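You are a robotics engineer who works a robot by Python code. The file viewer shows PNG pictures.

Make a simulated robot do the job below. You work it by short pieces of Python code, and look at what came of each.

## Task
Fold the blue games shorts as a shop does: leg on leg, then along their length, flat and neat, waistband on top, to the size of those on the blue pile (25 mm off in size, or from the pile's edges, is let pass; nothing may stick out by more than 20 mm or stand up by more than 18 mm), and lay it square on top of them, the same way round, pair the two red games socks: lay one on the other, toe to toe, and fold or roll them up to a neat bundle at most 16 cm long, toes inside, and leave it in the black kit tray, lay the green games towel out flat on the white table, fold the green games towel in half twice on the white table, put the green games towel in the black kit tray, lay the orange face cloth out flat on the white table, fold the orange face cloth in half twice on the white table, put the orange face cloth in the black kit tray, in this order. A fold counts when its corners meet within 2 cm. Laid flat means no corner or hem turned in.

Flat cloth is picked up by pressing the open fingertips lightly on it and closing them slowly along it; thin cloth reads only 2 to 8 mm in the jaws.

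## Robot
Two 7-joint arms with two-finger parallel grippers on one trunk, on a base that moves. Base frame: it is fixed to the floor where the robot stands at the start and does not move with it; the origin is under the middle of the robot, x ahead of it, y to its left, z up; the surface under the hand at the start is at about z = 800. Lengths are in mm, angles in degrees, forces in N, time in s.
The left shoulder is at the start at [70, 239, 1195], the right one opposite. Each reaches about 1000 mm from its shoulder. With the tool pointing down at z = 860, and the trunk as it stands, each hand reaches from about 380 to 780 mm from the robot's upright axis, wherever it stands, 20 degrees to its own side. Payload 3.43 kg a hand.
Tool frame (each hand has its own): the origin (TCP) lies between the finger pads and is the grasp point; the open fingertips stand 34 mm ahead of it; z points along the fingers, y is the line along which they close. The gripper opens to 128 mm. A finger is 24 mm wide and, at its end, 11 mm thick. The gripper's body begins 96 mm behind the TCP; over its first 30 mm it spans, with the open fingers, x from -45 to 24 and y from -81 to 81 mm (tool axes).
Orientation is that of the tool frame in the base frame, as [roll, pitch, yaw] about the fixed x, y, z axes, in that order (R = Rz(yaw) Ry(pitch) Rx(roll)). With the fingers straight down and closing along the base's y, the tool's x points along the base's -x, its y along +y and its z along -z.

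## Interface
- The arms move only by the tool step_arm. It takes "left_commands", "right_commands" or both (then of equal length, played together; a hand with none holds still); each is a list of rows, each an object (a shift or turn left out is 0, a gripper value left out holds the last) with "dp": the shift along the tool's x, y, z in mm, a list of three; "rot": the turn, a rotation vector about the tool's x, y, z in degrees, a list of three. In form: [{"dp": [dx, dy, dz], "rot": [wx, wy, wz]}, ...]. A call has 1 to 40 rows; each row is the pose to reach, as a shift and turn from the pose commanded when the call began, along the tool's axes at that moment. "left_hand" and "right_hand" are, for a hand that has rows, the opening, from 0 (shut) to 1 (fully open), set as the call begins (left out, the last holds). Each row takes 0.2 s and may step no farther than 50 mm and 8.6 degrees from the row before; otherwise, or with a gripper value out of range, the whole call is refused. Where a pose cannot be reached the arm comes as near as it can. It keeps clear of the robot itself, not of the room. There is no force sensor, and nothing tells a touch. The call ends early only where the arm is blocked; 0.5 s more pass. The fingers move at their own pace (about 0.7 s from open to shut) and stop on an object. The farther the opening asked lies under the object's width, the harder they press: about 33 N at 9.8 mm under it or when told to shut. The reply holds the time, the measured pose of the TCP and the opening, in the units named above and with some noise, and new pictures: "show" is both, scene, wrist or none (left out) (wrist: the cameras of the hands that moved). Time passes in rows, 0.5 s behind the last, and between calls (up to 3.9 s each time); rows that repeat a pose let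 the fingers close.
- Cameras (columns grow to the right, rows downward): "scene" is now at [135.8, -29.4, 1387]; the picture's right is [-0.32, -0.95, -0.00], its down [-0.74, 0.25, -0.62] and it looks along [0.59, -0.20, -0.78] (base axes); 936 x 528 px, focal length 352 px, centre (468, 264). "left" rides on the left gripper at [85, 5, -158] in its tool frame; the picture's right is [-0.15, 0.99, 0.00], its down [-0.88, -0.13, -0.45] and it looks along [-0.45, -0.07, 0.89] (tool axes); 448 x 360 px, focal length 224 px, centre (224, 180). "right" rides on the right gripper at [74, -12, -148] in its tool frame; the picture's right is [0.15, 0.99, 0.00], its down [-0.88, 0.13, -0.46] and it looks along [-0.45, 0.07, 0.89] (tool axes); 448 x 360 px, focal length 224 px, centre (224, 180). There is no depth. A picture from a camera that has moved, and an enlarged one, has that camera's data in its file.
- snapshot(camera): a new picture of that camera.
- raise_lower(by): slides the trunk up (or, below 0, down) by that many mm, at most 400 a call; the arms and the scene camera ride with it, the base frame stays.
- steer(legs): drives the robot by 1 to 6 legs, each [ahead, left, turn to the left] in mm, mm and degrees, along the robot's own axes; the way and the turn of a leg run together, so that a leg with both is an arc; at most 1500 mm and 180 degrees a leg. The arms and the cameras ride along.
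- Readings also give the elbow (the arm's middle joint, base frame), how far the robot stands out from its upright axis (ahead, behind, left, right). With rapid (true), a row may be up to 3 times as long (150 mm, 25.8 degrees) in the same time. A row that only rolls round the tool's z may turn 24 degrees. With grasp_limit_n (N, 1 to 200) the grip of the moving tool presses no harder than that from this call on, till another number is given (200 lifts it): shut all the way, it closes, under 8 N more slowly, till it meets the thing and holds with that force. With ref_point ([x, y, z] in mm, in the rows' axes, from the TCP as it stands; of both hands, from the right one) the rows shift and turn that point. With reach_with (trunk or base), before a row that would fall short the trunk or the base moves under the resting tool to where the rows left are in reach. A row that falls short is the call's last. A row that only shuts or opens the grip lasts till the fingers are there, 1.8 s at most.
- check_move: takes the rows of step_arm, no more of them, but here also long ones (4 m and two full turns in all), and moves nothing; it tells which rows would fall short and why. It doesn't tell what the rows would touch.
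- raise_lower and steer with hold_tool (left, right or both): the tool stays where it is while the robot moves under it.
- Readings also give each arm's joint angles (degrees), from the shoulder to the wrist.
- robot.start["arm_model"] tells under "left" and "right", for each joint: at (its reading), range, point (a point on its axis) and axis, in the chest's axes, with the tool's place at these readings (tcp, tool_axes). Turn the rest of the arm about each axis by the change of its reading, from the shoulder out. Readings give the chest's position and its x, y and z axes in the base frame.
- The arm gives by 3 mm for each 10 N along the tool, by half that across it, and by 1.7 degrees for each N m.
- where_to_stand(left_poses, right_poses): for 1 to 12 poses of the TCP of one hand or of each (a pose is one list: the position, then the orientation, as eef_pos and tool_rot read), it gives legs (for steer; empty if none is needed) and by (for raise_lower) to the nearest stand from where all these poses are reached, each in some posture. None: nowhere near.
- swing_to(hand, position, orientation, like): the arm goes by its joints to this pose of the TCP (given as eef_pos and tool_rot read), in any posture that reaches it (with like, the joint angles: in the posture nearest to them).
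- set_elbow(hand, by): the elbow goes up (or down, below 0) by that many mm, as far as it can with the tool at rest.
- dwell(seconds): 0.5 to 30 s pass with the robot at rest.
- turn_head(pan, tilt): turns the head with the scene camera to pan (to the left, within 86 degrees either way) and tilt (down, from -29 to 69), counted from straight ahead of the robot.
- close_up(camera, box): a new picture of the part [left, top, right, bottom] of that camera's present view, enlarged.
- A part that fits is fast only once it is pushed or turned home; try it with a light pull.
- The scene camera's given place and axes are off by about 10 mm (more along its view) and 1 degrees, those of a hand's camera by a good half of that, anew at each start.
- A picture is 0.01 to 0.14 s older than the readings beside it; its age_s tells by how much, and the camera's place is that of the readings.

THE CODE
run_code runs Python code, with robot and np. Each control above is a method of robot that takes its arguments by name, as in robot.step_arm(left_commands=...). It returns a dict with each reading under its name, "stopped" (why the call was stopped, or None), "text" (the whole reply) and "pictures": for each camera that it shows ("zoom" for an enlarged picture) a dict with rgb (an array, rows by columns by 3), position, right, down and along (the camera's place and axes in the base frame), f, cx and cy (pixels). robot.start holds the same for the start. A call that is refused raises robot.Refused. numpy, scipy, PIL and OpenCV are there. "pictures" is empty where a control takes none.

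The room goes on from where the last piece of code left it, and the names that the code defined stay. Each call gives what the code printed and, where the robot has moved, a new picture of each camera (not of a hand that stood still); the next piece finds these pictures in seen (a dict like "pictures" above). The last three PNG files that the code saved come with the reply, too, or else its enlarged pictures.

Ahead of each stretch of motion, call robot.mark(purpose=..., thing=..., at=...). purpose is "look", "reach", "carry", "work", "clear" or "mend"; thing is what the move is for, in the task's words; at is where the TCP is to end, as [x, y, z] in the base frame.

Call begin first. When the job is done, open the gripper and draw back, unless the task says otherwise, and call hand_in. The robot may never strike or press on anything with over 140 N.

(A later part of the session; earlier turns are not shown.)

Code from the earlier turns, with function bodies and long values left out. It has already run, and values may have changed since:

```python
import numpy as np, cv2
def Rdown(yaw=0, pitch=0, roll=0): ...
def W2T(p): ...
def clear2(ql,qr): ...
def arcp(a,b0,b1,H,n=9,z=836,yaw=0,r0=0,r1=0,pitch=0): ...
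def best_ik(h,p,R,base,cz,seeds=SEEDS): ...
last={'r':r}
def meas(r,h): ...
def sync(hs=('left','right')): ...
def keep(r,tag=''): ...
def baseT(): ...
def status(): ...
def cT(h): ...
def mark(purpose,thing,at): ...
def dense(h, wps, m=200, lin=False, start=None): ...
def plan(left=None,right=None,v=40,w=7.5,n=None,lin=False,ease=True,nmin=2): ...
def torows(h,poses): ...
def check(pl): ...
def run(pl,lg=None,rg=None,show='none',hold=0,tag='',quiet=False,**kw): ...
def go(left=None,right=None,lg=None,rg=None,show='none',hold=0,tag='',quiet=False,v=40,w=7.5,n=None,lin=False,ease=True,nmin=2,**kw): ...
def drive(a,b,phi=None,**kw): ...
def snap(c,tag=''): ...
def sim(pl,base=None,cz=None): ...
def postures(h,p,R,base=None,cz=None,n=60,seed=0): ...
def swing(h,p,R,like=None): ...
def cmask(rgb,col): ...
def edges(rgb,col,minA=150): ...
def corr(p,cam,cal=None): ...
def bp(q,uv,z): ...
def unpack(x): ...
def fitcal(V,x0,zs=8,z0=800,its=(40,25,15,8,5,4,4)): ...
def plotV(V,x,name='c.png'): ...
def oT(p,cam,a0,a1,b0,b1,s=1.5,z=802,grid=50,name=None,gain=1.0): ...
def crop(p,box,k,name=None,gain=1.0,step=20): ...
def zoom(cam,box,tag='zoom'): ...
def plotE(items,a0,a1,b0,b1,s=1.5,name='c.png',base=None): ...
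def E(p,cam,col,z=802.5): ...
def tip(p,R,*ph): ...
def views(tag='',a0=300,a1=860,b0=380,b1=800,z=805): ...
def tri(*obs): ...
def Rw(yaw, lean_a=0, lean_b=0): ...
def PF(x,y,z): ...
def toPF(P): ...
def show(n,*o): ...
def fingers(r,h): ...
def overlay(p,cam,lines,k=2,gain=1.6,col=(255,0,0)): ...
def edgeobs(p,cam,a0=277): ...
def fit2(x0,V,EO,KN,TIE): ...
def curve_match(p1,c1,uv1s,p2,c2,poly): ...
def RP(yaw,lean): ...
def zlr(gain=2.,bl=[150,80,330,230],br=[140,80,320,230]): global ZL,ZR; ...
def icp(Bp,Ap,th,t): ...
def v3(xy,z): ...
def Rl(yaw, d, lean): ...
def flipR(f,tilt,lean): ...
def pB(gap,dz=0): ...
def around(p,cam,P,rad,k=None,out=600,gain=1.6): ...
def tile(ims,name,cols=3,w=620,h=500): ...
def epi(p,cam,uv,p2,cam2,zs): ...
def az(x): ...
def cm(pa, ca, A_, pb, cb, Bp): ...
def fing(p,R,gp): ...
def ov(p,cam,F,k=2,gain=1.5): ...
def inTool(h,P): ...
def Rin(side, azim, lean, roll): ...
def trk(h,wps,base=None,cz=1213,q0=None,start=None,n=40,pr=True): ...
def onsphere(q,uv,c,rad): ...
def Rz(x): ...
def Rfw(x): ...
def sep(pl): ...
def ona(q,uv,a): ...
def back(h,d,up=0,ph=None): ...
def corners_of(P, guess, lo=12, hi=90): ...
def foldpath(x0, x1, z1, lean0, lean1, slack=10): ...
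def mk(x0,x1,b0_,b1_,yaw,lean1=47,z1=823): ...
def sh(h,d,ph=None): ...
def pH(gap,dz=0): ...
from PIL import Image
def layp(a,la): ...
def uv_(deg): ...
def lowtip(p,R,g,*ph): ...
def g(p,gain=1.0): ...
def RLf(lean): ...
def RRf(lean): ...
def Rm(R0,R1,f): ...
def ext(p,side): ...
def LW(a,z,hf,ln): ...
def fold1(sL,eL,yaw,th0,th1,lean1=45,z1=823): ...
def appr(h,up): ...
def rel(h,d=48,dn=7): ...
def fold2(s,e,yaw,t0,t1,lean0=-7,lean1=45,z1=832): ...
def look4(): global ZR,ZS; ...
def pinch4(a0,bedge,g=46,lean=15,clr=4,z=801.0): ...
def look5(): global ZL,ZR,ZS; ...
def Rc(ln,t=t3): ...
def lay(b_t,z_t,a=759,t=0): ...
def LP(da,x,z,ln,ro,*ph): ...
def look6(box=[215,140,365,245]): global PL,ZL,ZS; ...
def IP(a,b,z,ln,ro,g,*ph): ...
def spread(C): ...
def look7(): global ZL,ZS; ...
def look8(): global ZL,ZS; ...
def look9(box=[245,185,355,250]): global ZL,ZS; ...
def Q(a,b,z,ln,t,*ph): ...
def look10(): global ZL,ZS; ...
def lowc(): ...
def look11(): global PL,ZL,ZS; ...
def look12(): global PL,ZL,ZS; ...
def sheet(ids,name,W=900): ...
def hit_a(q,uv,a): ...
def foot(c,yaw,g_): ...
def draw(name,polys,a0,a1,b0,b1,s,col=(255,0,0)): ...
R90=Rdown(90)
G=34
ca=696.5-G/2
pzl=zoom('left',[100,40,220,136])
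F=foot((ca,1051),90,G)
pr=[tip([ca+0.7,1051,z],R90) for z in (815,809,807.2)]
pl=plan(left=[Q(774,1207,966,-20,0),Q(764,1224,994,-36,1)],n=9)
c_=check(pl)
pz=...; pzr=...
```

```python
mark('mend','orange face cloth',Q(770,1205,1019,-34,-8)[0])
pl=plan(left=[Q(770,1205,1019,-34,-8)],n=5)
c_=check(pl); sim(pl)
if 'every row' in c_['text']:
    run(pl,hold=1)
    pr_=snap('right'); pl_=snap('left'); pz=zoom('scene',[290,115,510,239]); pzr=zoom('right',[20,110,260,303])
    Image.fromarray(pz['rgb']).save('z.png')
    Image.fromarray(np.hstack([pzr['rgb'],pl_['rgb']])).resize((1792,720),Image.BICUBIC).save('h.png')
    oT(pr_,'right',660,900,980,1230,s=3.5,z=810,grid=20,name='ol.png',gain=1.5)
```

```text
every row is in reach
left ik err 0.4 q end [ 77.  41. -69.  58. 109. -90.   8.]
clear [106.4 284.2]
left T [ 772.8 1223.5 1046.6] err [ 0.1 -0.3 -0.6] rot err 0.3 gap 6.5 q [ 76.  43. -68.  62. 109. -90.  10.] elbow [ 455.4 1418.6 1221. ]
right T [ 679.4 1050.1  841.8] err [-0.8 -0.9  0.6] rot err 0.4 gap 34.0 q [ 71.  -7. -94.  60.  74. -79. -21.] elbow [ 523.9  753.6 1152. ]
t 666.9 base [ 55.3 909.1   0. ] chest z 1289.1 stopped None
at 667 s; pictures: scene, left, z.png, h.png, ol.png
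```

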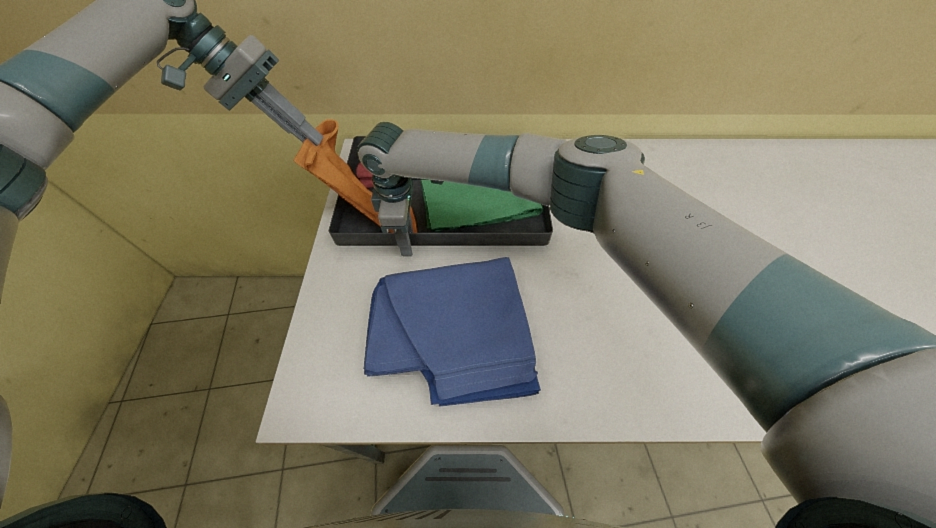

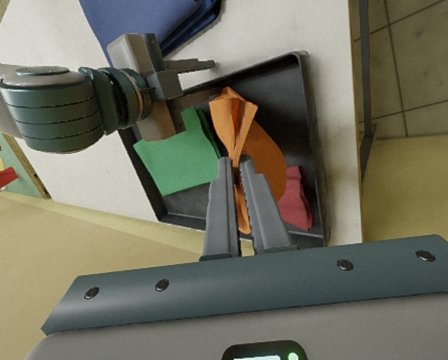

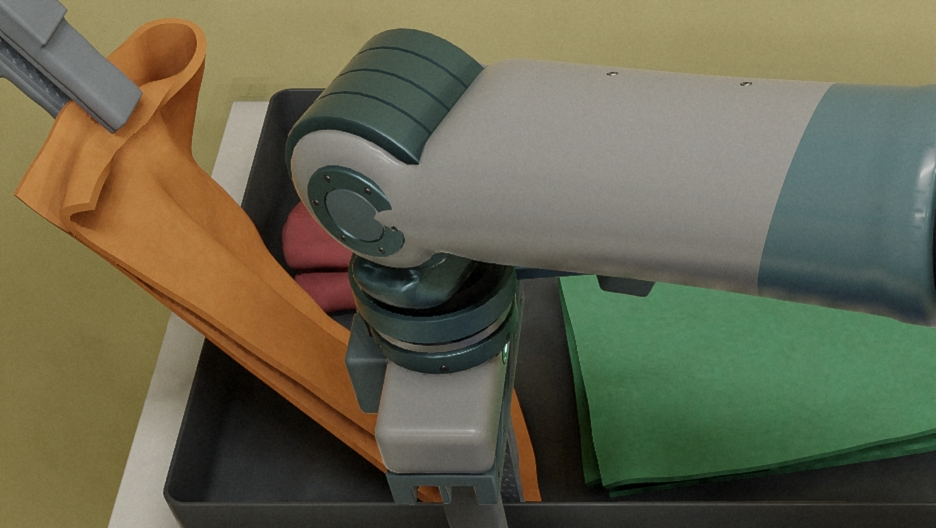

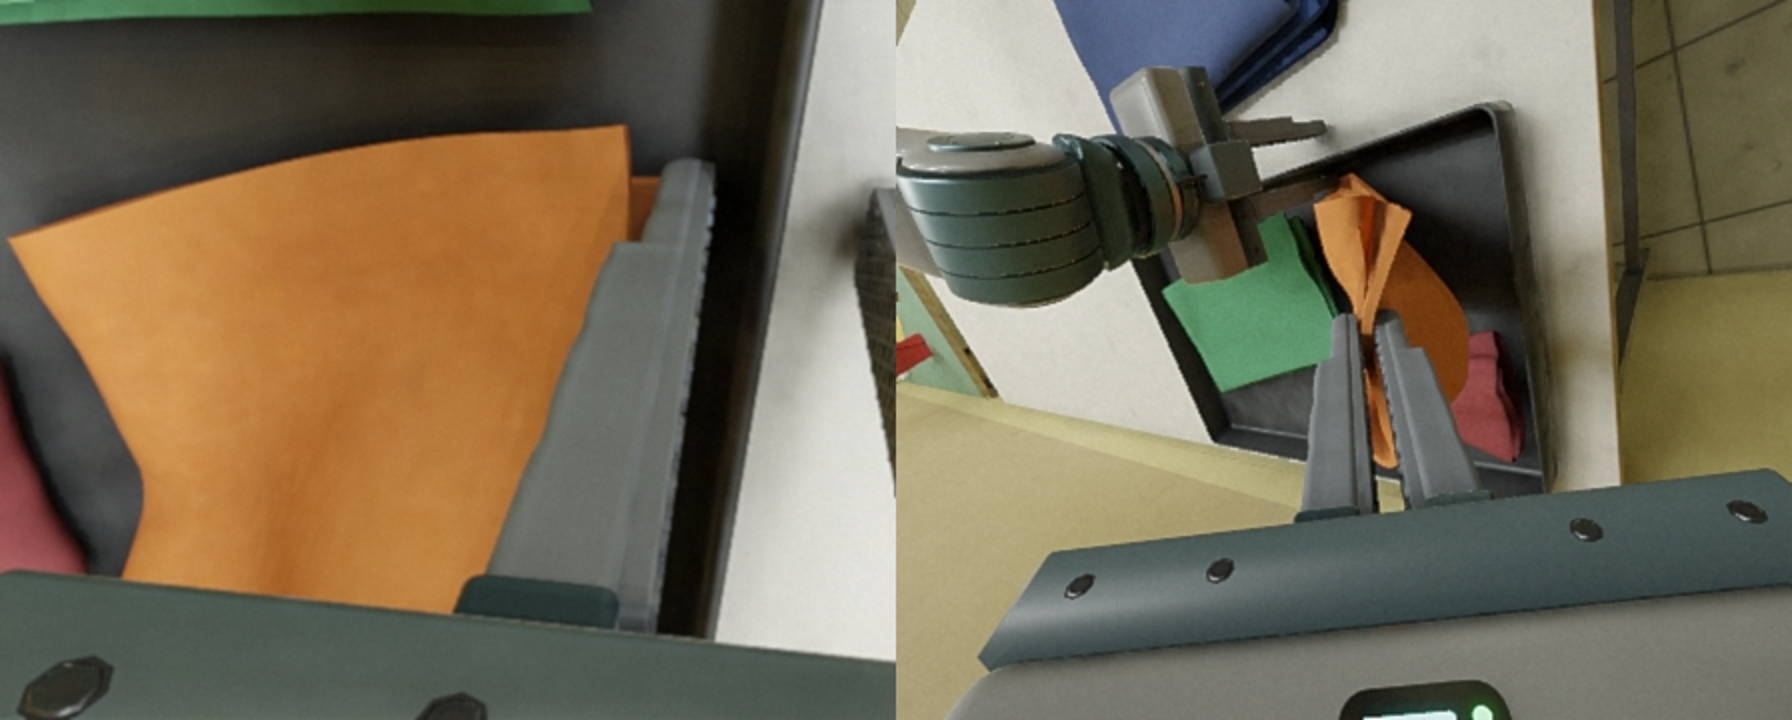

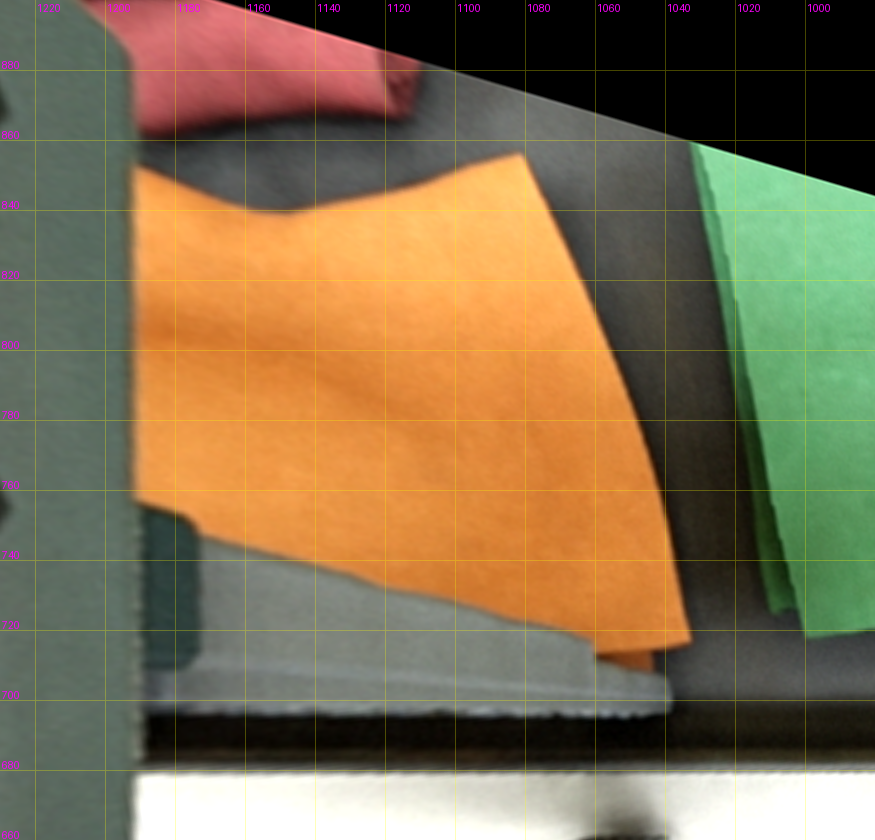

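```python
mark('mend','orange face cloth',Q(764,1146,1008,-28,-5)[0])
pl=plan(left=[Q(767,1180,1012,-31,-7),Q(764,1146,1008,-28,-5)],n=8)
c_=check(pl); sim(pl)
if 'every row' in c_['text']:
    run(pl,hold=1)
    pr_=snap('right'); pl_=snap('left'); pz=zoom('scene',[300,130,500,243]); pzr=zoom('right',[150,120,230,184])
    Image.fromarray(pz['rgb']).save('z.png')
    oT(pzr,'right',680,760,1000,1090,s=9,z=812,grid=10,name='o2.png',gain=1.6)
    oT(pr_,'right',660,900,980,1230,s=3.5,z=812,grid=20,name='ol.png',gain=1.5)
```

```text
every row is in reach
left ik err 0.3 q end [ 77.  40. -72.  70. 103. -85.  23.]
clear [ 49.5 284.2]
left T [ 764.3 1161.8 1038.2] err [-1.1 -0.1  0.2] rot err 0.5 gap 6.5 q [ 77.  42. -73.  74. 104. -84.  24.] elbow [ 462.3 1410.7 1223. ]
right T [ 679.3 1049.9  841.9] err [-0.9 -1.1  0.7] rot err 0.3 gap 34.0 q [ 71.  -7. -94.  60.  74. -79. -21.] elbow [ 523.9  753.6 1151. ]
t 668.9 base [ 55.3 909.1   0. ] chest z 1288.0 stopped None
at 669 s; pictures: scene, left, z.png, o2.png, ol.png
```

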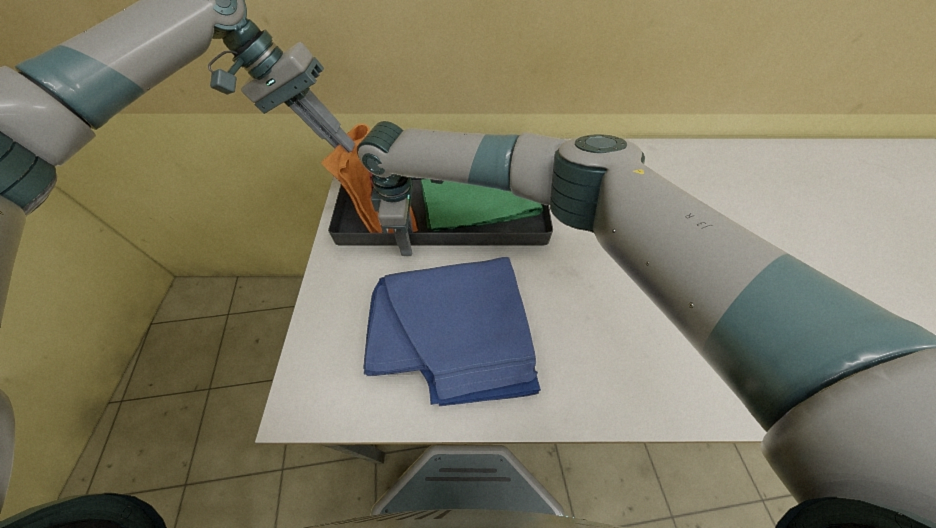

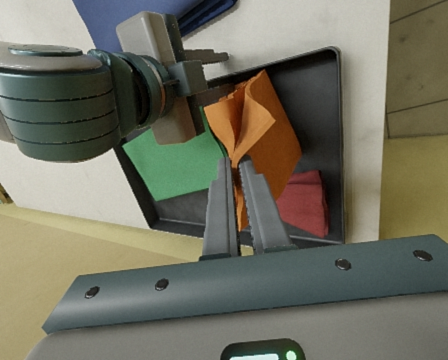

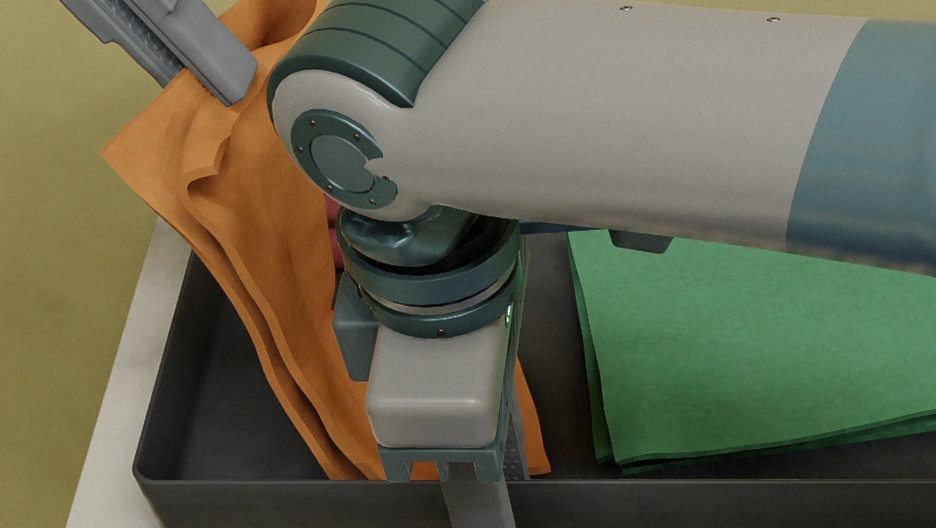

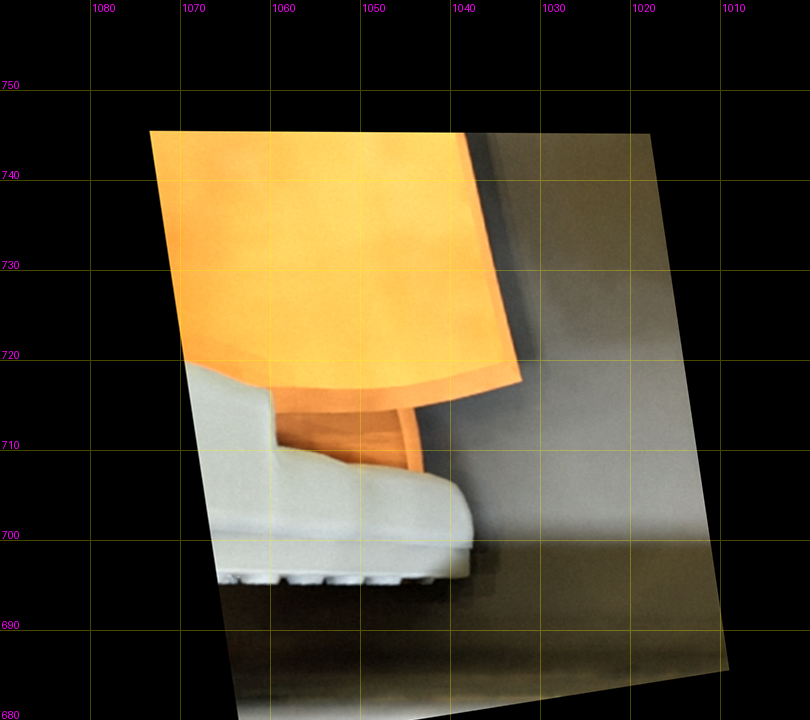

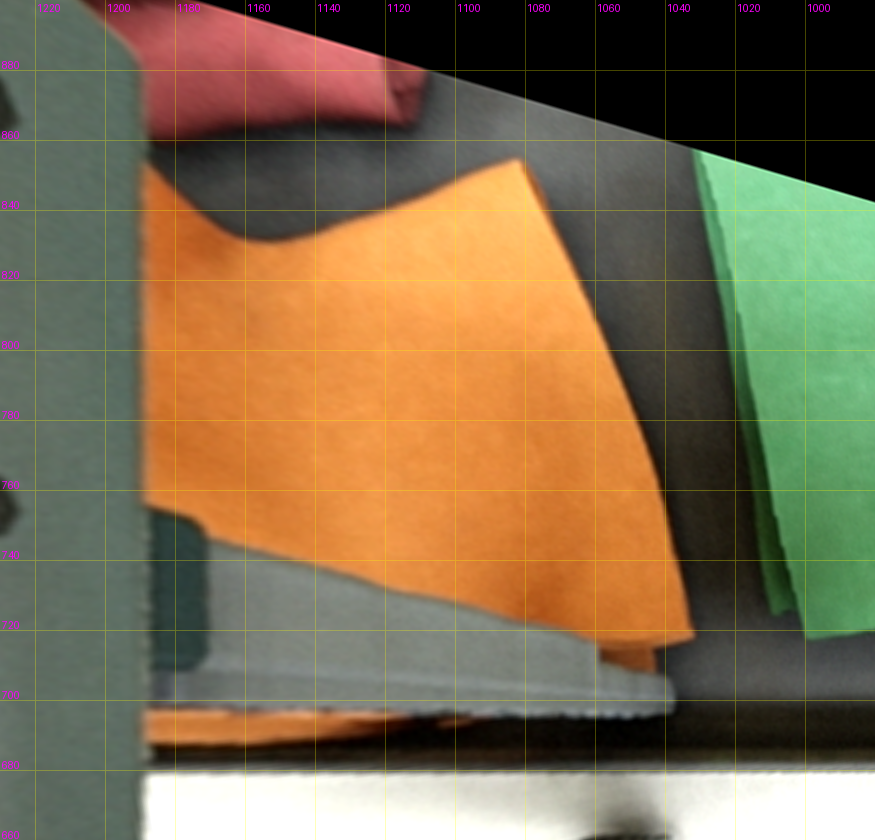

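```python
def P2(c,yaw,ln,z):
    # two-finger press: c = middle of the contact line, tips leaned along the finger's width
    R=Rl(yaw,az(yaw),ln); n=az(yaw); l=np.radians(ln)
    return tip([*(np.array(c,float)+12*np.cos(l)*n),z+12*np.sin(l)],R)
for ln in (12,18,25):
    w=[tip([ca+0.7,1050,862],R90),P2((760,1066),102,ln,862),P2((777,1069.5),108,ln,830),P2((777,1069.5),108,ln,812.5),P2((794,1056),94,ln,812.5)]
    pl=plan(right=w,v=25); print(ln); c_=check(pl); sim(pl)
pzl=zoom('left',[190,55,310,151]); Image.fromarray(pzl['rgb']).resize((896,720),Image.BICUBIC).save('h.png')
```

```text
12
right hand would fall short: row 10, 11, 12, 13, 14, 15, 16 (row 10: joint 2 at its end (1 is at the shoulder); short by 8.0 mm and 1.0 degrees; the last pose is in reach with the trunk moved by -50.0 mm; with reach_with the robot looks for a place from which the rows are in reach)
right ik err 13.1 q end [ 72. -20. -90.  13.  91. -67. -63.]
clear [ 24.6 235.1]
18
right hand would fall short: row 12, 13, 14, 15, 16, 17 (row 12: the arm is stretched; short by 23.0 mm and 1.0 degrees; the last pose is in reach with the trunk moved by -50.0 mm; with reach_with the robot looks for a place from which the rows are in reach)
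right ik err 10.7 q end [ 72. -19. -84.  10.  93. -66. -69.]
clear [ 29.4 234.8]
25
right hand would fall short: row 13, 14 (row 13: the arm is stretched; short by 14.0 mm and 1.0 degrees; another posture of the arm reaches the last pose; with reach_with the robot looks for a place from which the rows are in reach)
right ik err 9.6 q end [ 70. -17. -76.  10.  92. -66. -75.]
clear [ 29.5 241.2]
at 669 s; pictures: scene, h.png
```

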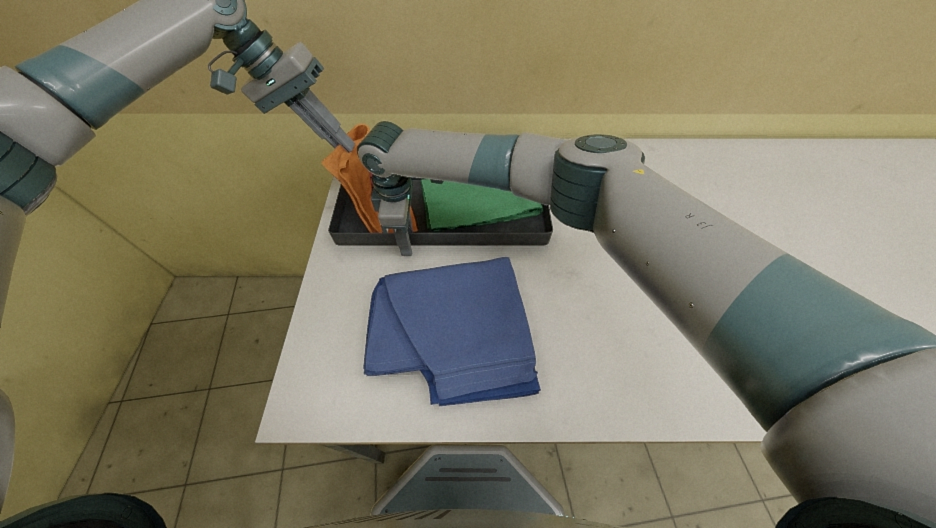

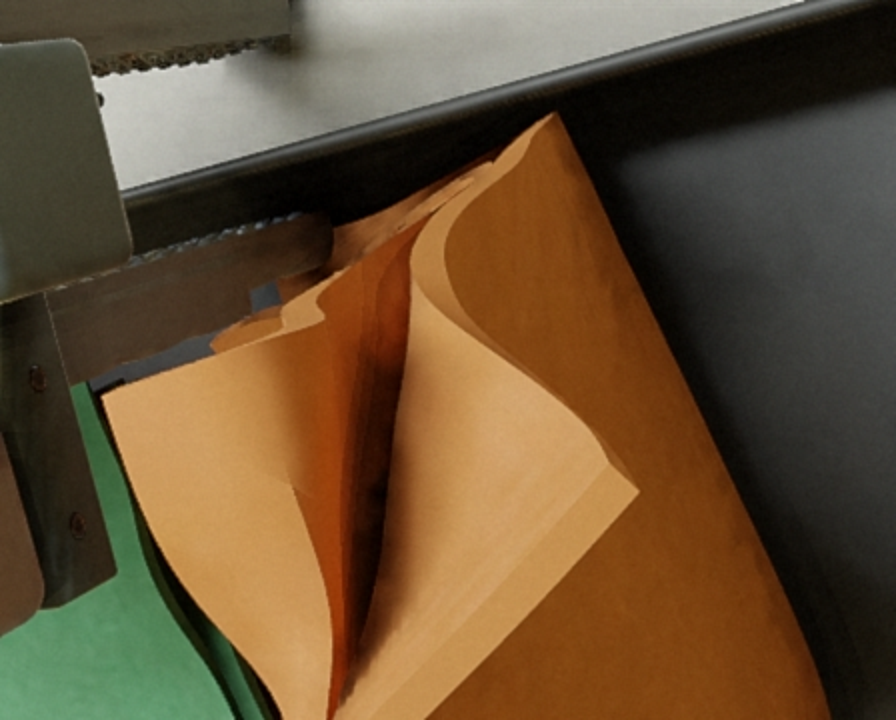

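```python
for cz in (1240,1220,1200):
  for ln in (18,25):
    w=[tip([ca+0.7,1050,862],R90),P2((760,1066),102,ln,862),P2((777,1069.5),108,ln,830),P2((777,1069.5),108,ln,812.5),P2((792,1056),94,ln,812.5)]
    pl=plan(right=w,v=25); print(cz,ln); sim(pl,cz=cz)
  e,qs=trk('left',[Q(770,1185,972,-20,0),Q(770,1196,938,-8,0),Q(768,1160,930,10,2),Q(770,1110,885,25,2),Q(768,1072,833,35,2)],cz=cz,pr=False); print('left fold',round(e,1),np.round(qs[-1]),np.round(qs.min(0)),np.round(qs.max(0)))
```

```text
1240 18
right ik err 2.9 q end [ 74. -15. -81.  21.  89. -71. -61.]
clear [ 27.1 239.8]
1240 25
right ik err 7.7 q end [ 74. -20. -57.   5.  76. -72. -76.]
clear [ 27.1 240. ]
left fold 0.5 [  79.    3. -103.   52.   68. -101.   53.] [  79.    3. -103.   52.   68. -101.   25.] [ 86.  41. -72.  75. 105. -86.  54.]
1220 18
right ik err 0.5 q end [ 75. -13. -80.  27.  87. -73. -58.]
clear [ 26.7 245. ]
1220 25
right ik err 0.4 q end [ 73.  -8. -77.  34.  89. -70. -58.]
clear [ 26.6 260.8]
left fold 0.4 [  81.    4. -102.   54.   69. -103.   54.] [  81.    4. -102.   54.   69. -103.   26.] [ 87.  41. -72.  75. 106. -88.  54.]
1200 18
right ik err 0.4 q end [ 76. -11. -79.  30.  87. -75. -55.]
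clear [ 29.8 257.7]
1200 25
right ik err 0.3 q end [ 74.  -7. -76.  37.  89. -72. -56.]
clear [ 29.8 270. ]
left fold 0.4 [  82.    5. -102.   56.   70. -104.   54.] [  82.    5. -102.   56.   70. -104.   26.] [ 89.  41. -71.  75. 106. -89.  54.]
at 669 s; pictures: none, as the robot has not moved
```

```python
mark('mend','orange face cloth',P2((777,1069.5),108,24,832)[0])
run({'right':[tip([ca+0.7,1051,z],R90) for z in (812,826,848,864)]},quiet=True)
r=keep(robot.raise_lower(by=-78,hold_tool='both'),'trunk'); sync()
pl=plan(left=[Q(768,1152,1006,-30,-3)],right=[P2((740,1060),100,14,866),P2((772,1067),107,23,852),P2((777,1069.5),108,24,832)],v=25)
c_=check(pl); sim(pl)
if 'every row' in c_['text']:
    run(pl,rg=63)
    pr_=snap('right'); pl_=snap('left'); pz=zoom('scene',[300,120,500,233])
    Image.fromarray(pz['rgb']).save('z.png')
    F=foot((777,1069.5),108,63)
    oT(pr_,'right',660,900,980,1230,s=3.5,z=814,grid=20,name='ol.png',gain=1.5); draw('ol.png',F,660,900,980,1230,3.5)
```

```text
every row is in reach
left ik err 0.0 q end [ 83.  41. -71.  69. 107. -89.  26.]
right ik err 0.4 q end [ 76. -13. -76.  25.  92. -78. -74.]
clear [ 26.1 270.9]
left T [ 768.6 1168.8 1035.2] err [-0.3 -0.1 -0.2] rot err 0.4 gap 6.5 q [ 83.  42. -71.  73. 107. -88.  28.] elbow [ 463.8 1414.7 1180. ]
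right T [ 778.6 1067.8  867.1] err [ 0.7  1.  -0.8] rot err 0.1 gap 63.2 q [ 76. -10. -75.  33.  90. -78. -70.] elbow [ 531.6  775.7 1115. ]
t 674.7 base [ 55.3 909.1   0. ] chest z 1209.8 stopped None
at 675 s; pictures: scene, right, left, z.png, ol.png
```

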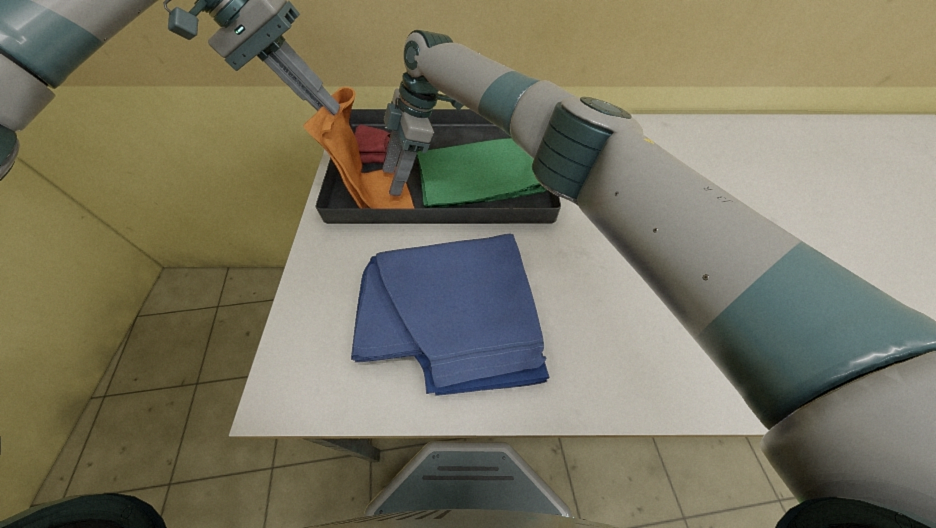

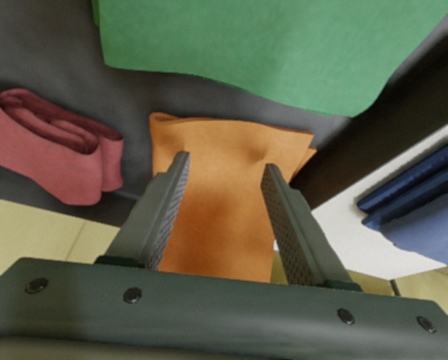

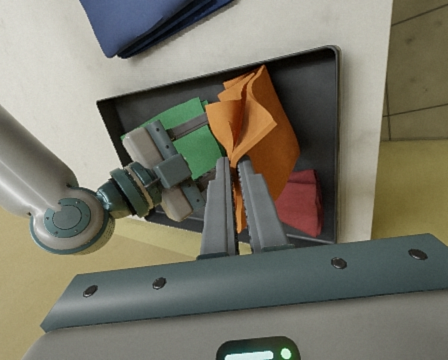

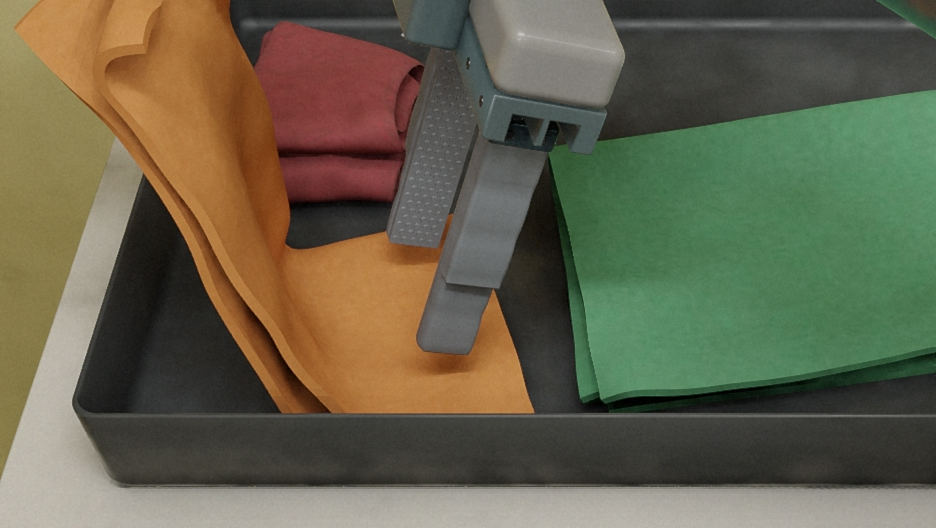

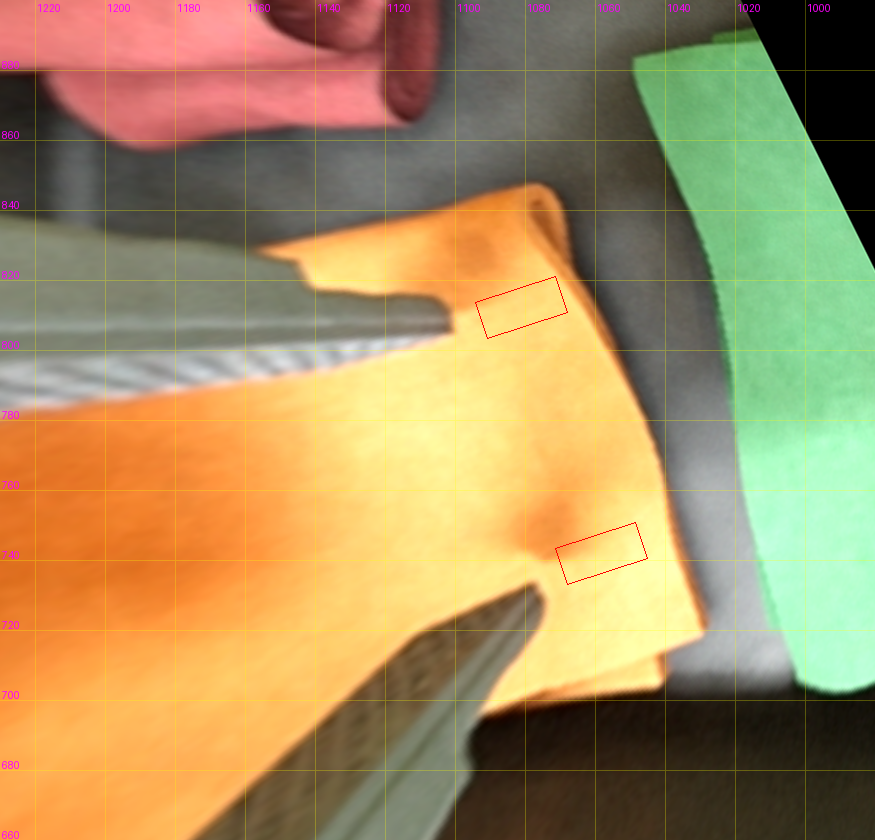

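```python
mark('mend','orange face cloth',P2((792,1055),94,24,813)[0])
run({'right':[P2((777,1069.5),108,24,z) for z in (826,817,813)]},quiet=True)
pl=plan(left=[Q(774,1150,1006,-30,-3)],right=[P2((792,1055),94,24,813)],n=6)
c_=check(pl)
if 'every row' in c_['text']:
    run(pl,quiet=True)
    pl=plan(right=[P2((791,1054.5),94,24,822),P2((770,1046),85,16,838),tip([735,1038,836],Rdown(64))],v=20)
    run(pl,rg=24)
    pr_=snap('right'); pl_=snap('left'); pz=zoom('scene',[300,120,500,233]); pzr=zoom('right',[160,90,310,211]); pzl=zoom('left',[180,50,300,146])
    Image.fromarray(np.hstack([pzr['rgb'],pzl['rgb']])).resize((1792,720),Image.BICUBIC).save('h.png')
    oT(pzr,'right',680,780,990,1110,s=7,z=811,grid=10,name='o2.png',gain=1.5)
    oT(pr_,'right',660,900,980,1230,s=3.5,z=814,grid=20,name='ol.png',gain=1.5)
```

```text
every row is in reach
left T [ 774.4 1166.9 1035.2] err [-0.5 -0.  -0.2] rot err 0.4 gap 6.5 q [ 83.  41. -71.  71. 107. -88.  28.] elbow [ 468.5 1409.1 1181. ]
right T [ 734.1 1037.7  869.3] err [-0.9 -0.3 -0.7] rot err 0.2 gap 31.1 q [ 80.  -7. -88.  54.  80. -86.  -3.] elbow [ 540.2  756.5 1136. ]
t 680.9 base [ 55.3 909.1   0. ] chest z 1210.1 stopped None
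at 681 s; pictures: scene, right, left, h.png, o2.png, ol.png
```

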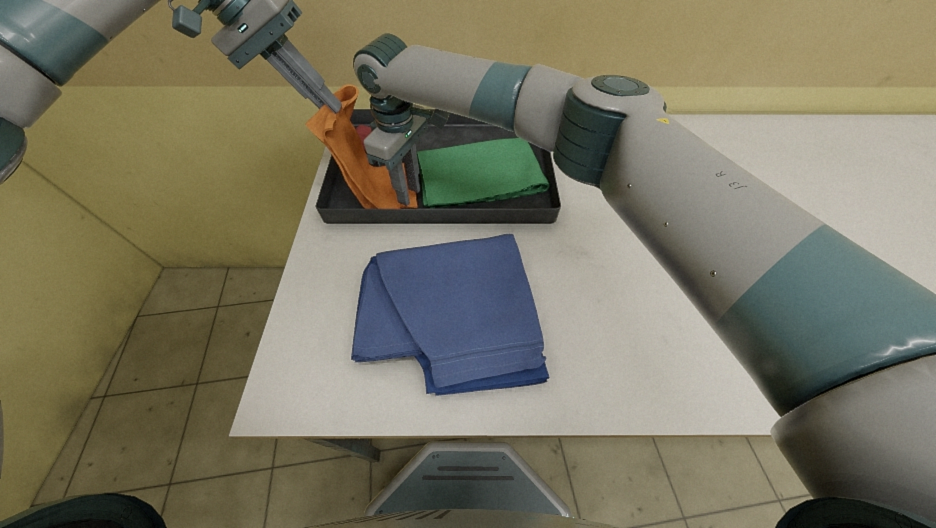

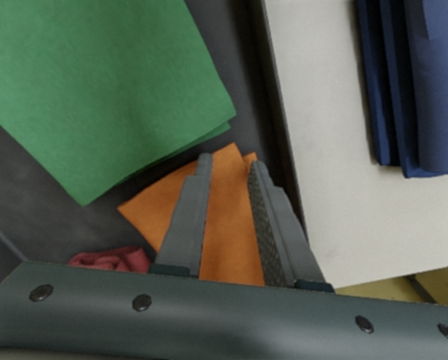

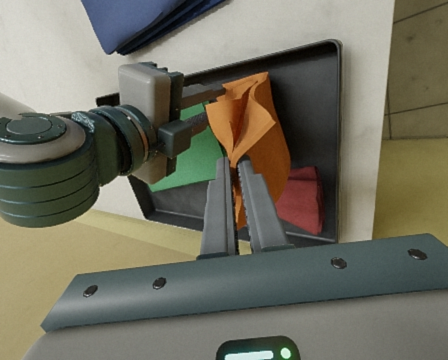

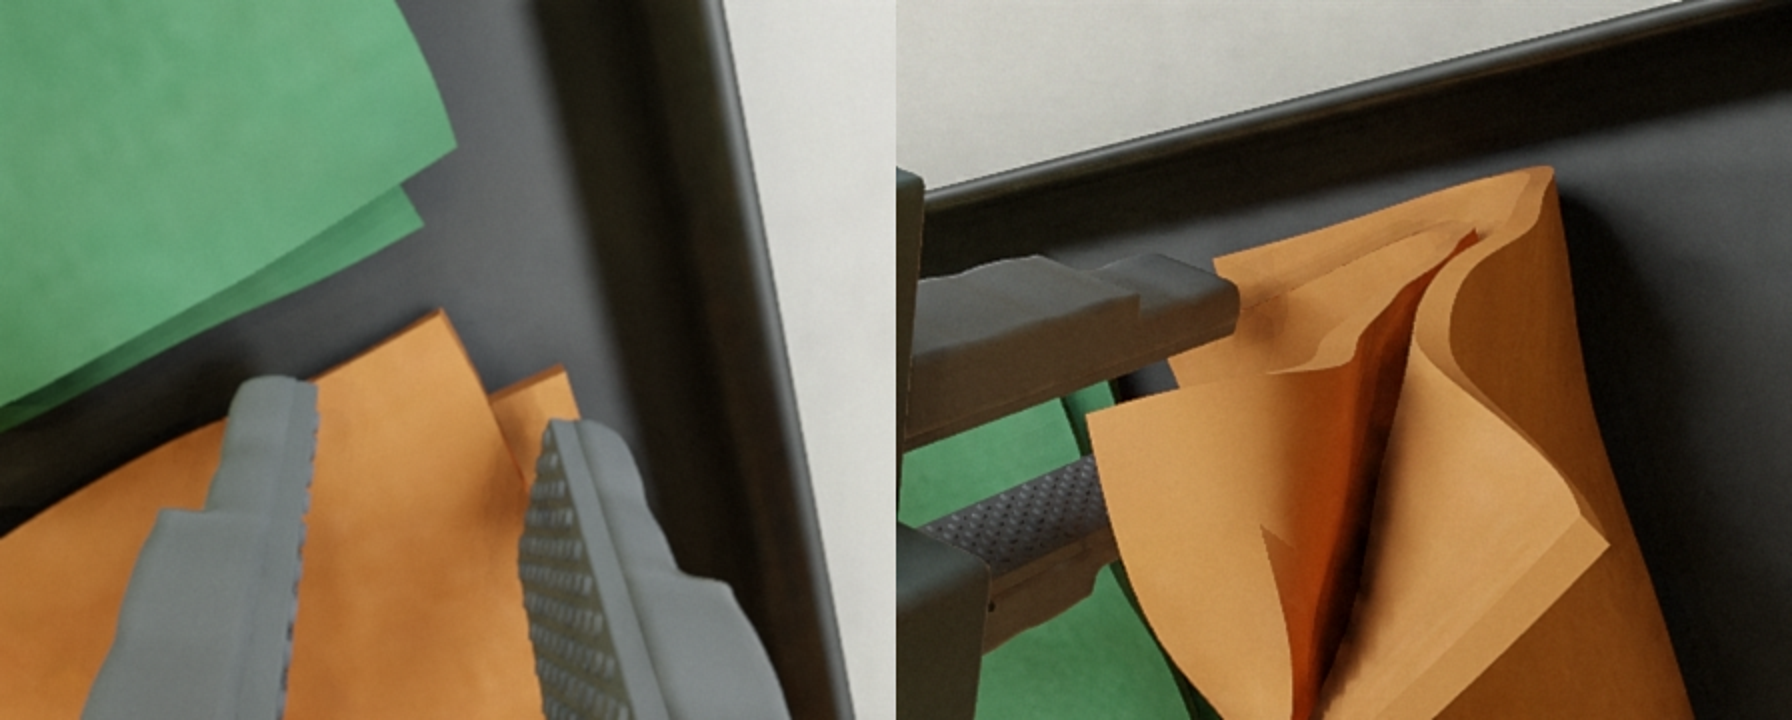

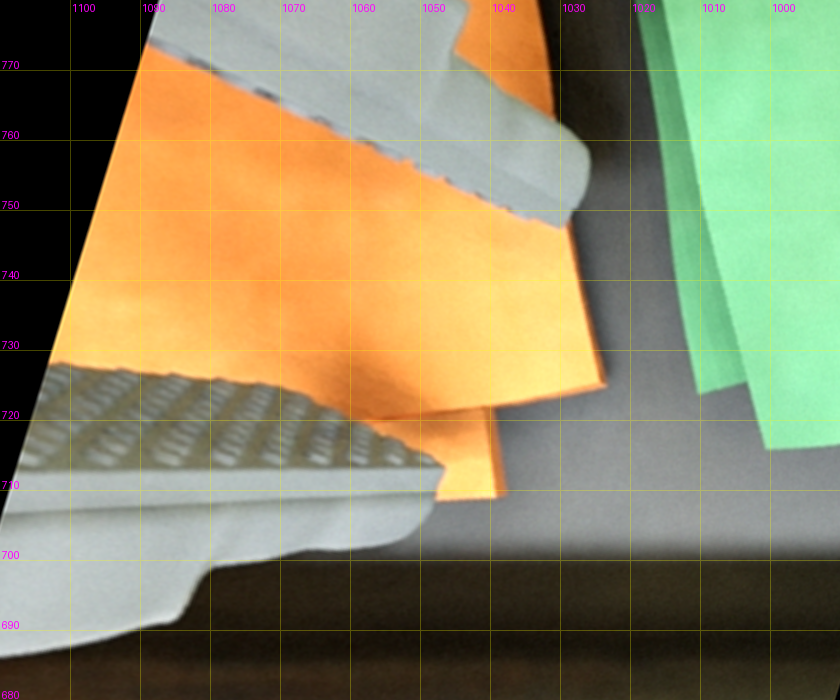

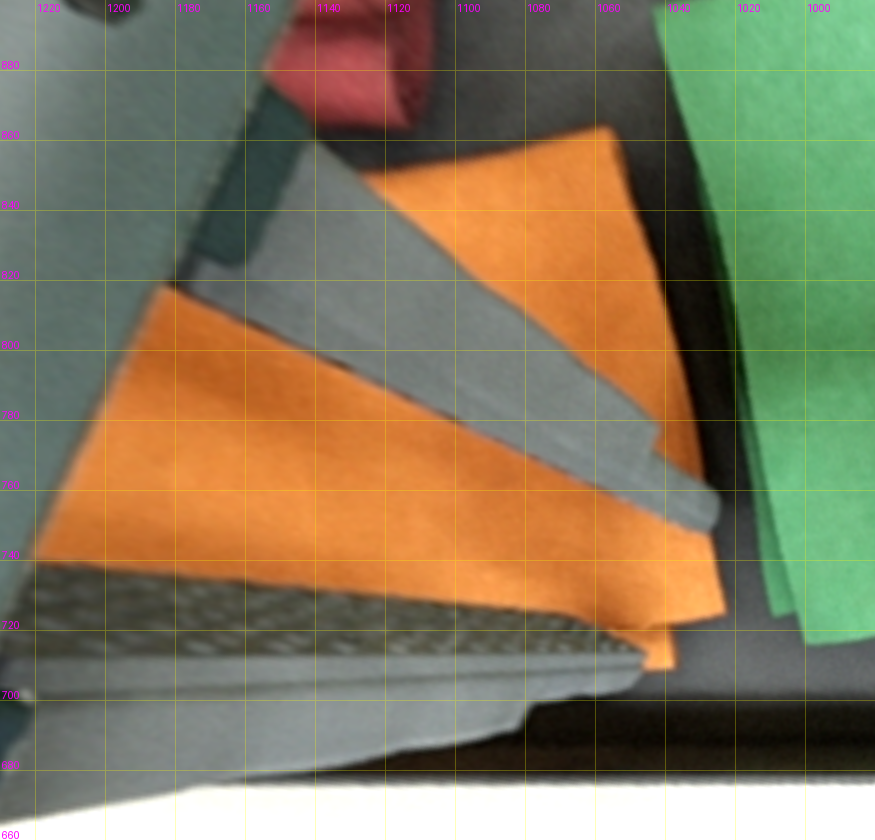

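```python
R56=Rdown(56); c0=np.array([719.8,1032.9])
mark('mend','orange face cloth',tip([*(c0+[-3,9]),807.5],R56)[0])
pl={'right':[tip([730,1036,834],Rdown(61)),tip([723,1034,829],Rdown(58)),tip([*c0,822],R56),tip([*c0,815],R56)]}
run(pl,rg=22,grasp_limit_n=15)
pzr=zoom('right',[160,90,310,211]); F=foot(W2T(last['r']['right_eef_pos'])[:2],56,22)
oT(pzr,'right',680,780,990,1110,s=7,z=811,grid=10,name='o2.png',gain=1.5); draw('o2.png',F,680,780,990,1110,7)
pzl=zoom('left',[180,50,270,122]); Image.fromarray(np.hstack([pzr['rgb'],pzl['rgb']])).resize((1792,720),Image.BICUBIC).save('h.png')
```

```text
left T [ 774.4 1166.9 1035.2] err [-0.5 -0.  -0.2] rot err 0.4 gap 6.5 q [ 83.  41. -71.  71. 107. -88.  28.] elbow [ 468.5 1409.1 1181. ]
right T [ 719.7 1032.5  848.8] err [-0.1 -0.4 -0.2] rot err 0.5 gap 21.6 q [ 78.  -6. -88.  58.  78. -86.   8.] elbow [ 538.8  744.9 1120. ]
t 683.2 base [ 55.3 909.1   0. ] chest z 1210.1 stopped None
at 683 s; pictures: scene, right, o2.png, h.png
```

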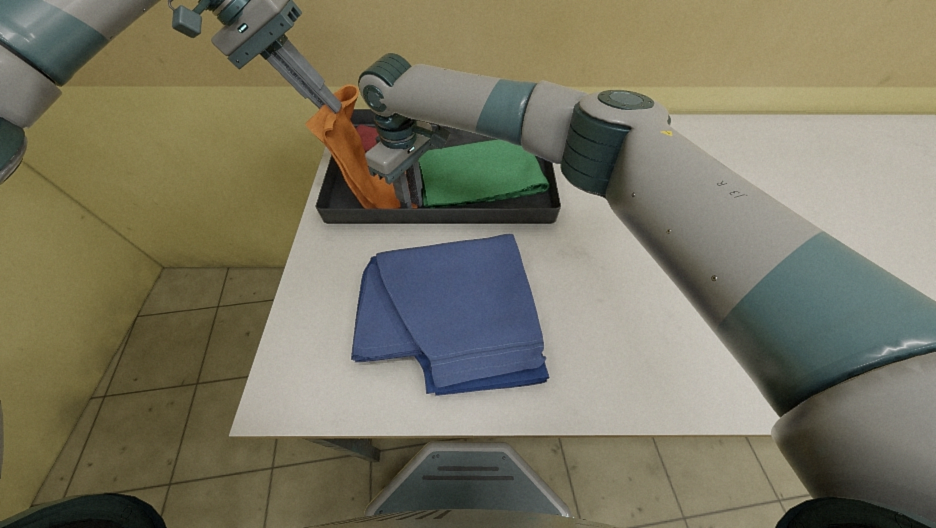

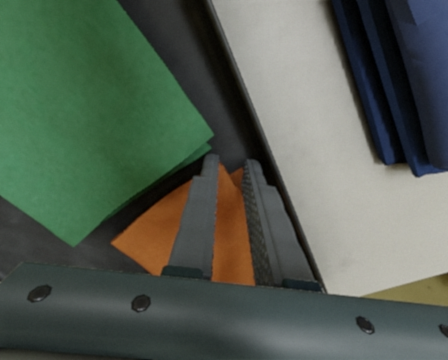

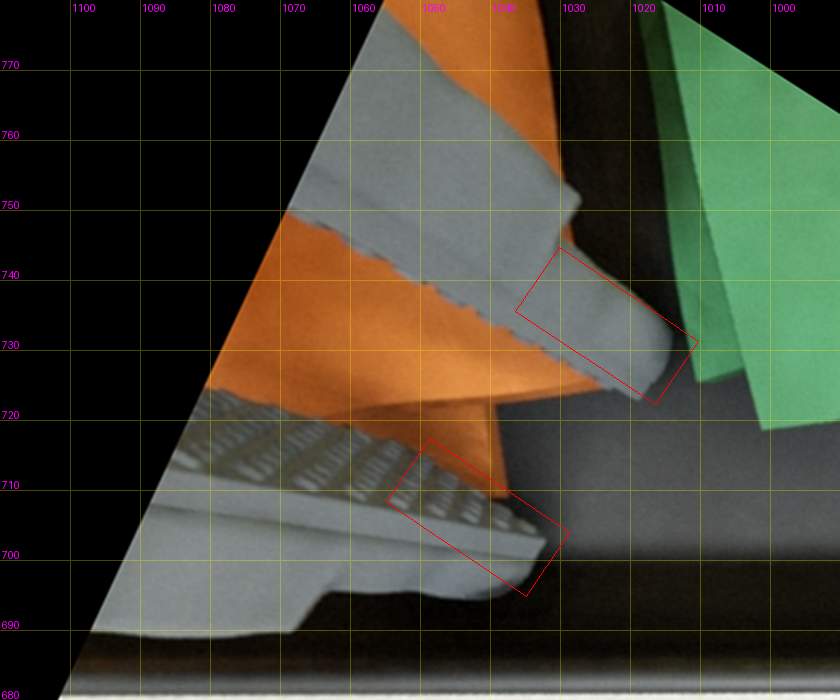

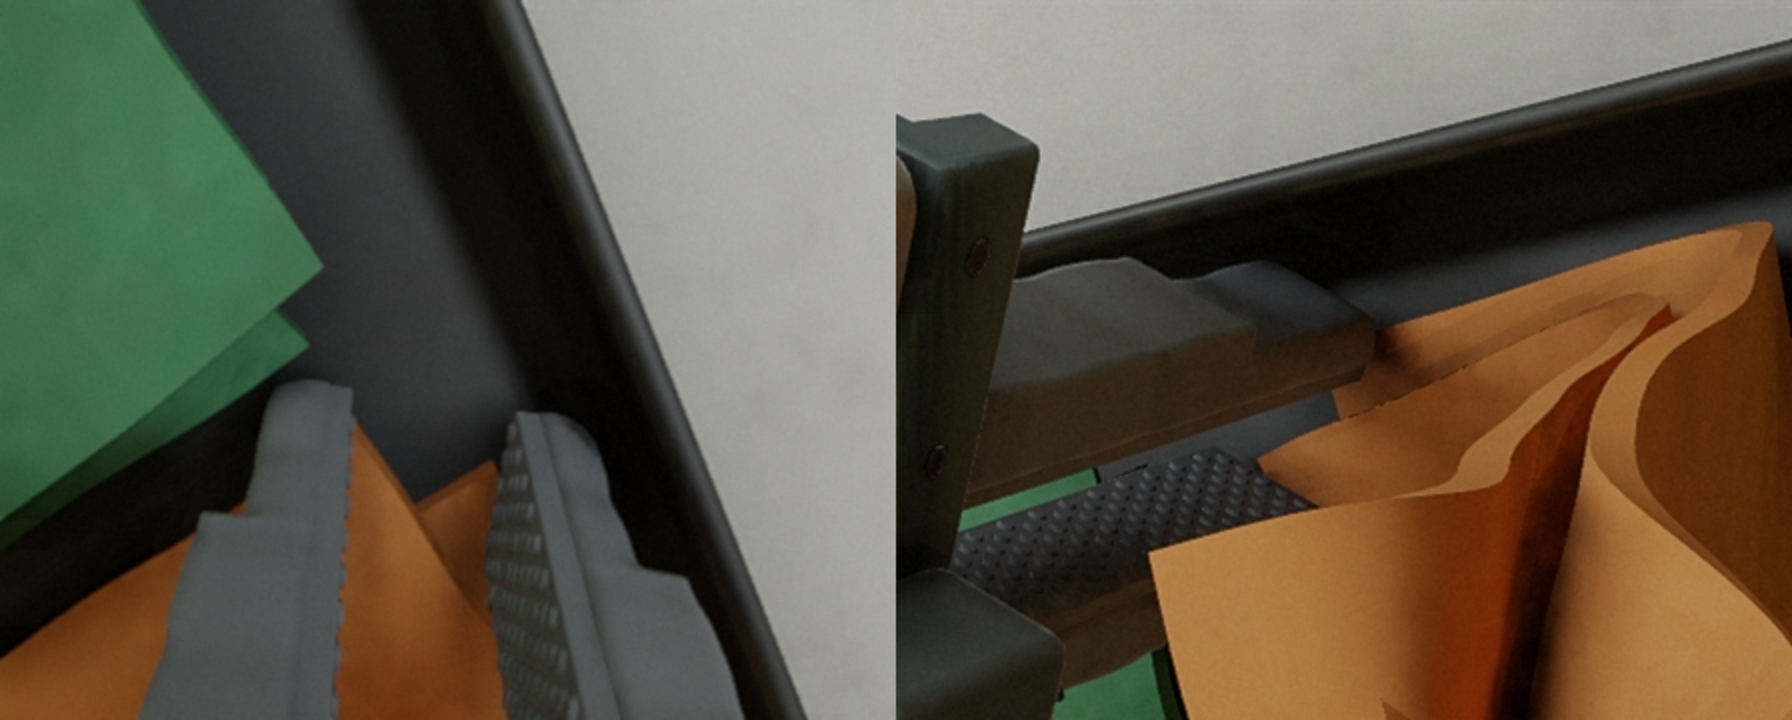

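```python
c1=c0+np.array([0,0.8])
run({'right':[tip([*c1,z],R56) for z in (810,807.6)]},quiet=True)
pl={'right':[tip([*(c1+np.array([-3.,9.])*s),807.6],R56) for s in (0.1,0.35,0.65,0.9,1)]}
run(pl,rg=8,grasp_limit_n=7)
pz1=zoom('right',[160,90,310,211]); pl1=zoom('left',[180,50,270,122])
pl=plan(left=[Q(774,1204,998,-35,-4)],n=6)
c_=check(pl)
if 'every row' in c_['text']:
    run(pl,hold=1)
    pr_=snap('right'); pl_=snap('left'); pz=zoom('scene',[290,100,510,224]); pzl=zoom('left',[170,50,290,146]); pzr=zoom('right',[100,130,360,339])
    Image.fromarray(pz['rgb']).save('z.png')
    Image.fromarray(np.vstack([np.hstack([pz1['rgb'],pl1['rgb']]),np.hstack([pzr['rgb'],pzl['rgb']])])).resize((1344,1080),Image.BICUBIC).save('h.png')
    oT(pr_,'right',660,900,980,1230,s=3.5,z=814,grid=20,name='ol.png',gain=1.5)
```

```text
left T [ 774.3 1166.9 1035.3] err [-0.6 -0.1 -0.1] rot err 0.4 gap 6.5 q [ 83.  41. -71.  71. 107. -88.  28.] elbow [ 468.5 1409.1 1181. ]
right T [ 716.9 1042.3  842.8] err [ 0.1 -0.4  1.2] rot err 0.4 gap 7.8 q [ 77.  -7. -88.  57.  77. -86.   8.] elbow [ 536.9  754.  1116. ]
t 686.0 base [ 55.3 909.1   0. ] chest z 1210.1 stopped None
every row is in reach
left T [ 774.5 1223.3 1025.3] err [-0.9 -0.2 -0.6] rot err 0.3 gap 6.2 q [ 80.  44. -68.  65. 110. -91.  17.] elbow [ 451.3 1427.8 1168. ]
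right T [ 716.7 1042.6  842.8] err [-0.1 -0.1  1.2] rot err 0.4 gap 7.8 q [ 77.  -7. -88.  57.  77. -86.   8.] elbow [ 536.9  754.  1116. ]
t 687.6 base [ 55.3 909.1   0. ] chest z 1210.1 stopped None
at 688 s; pictures: scene, right, left, z.png, h.png, ol.png
```

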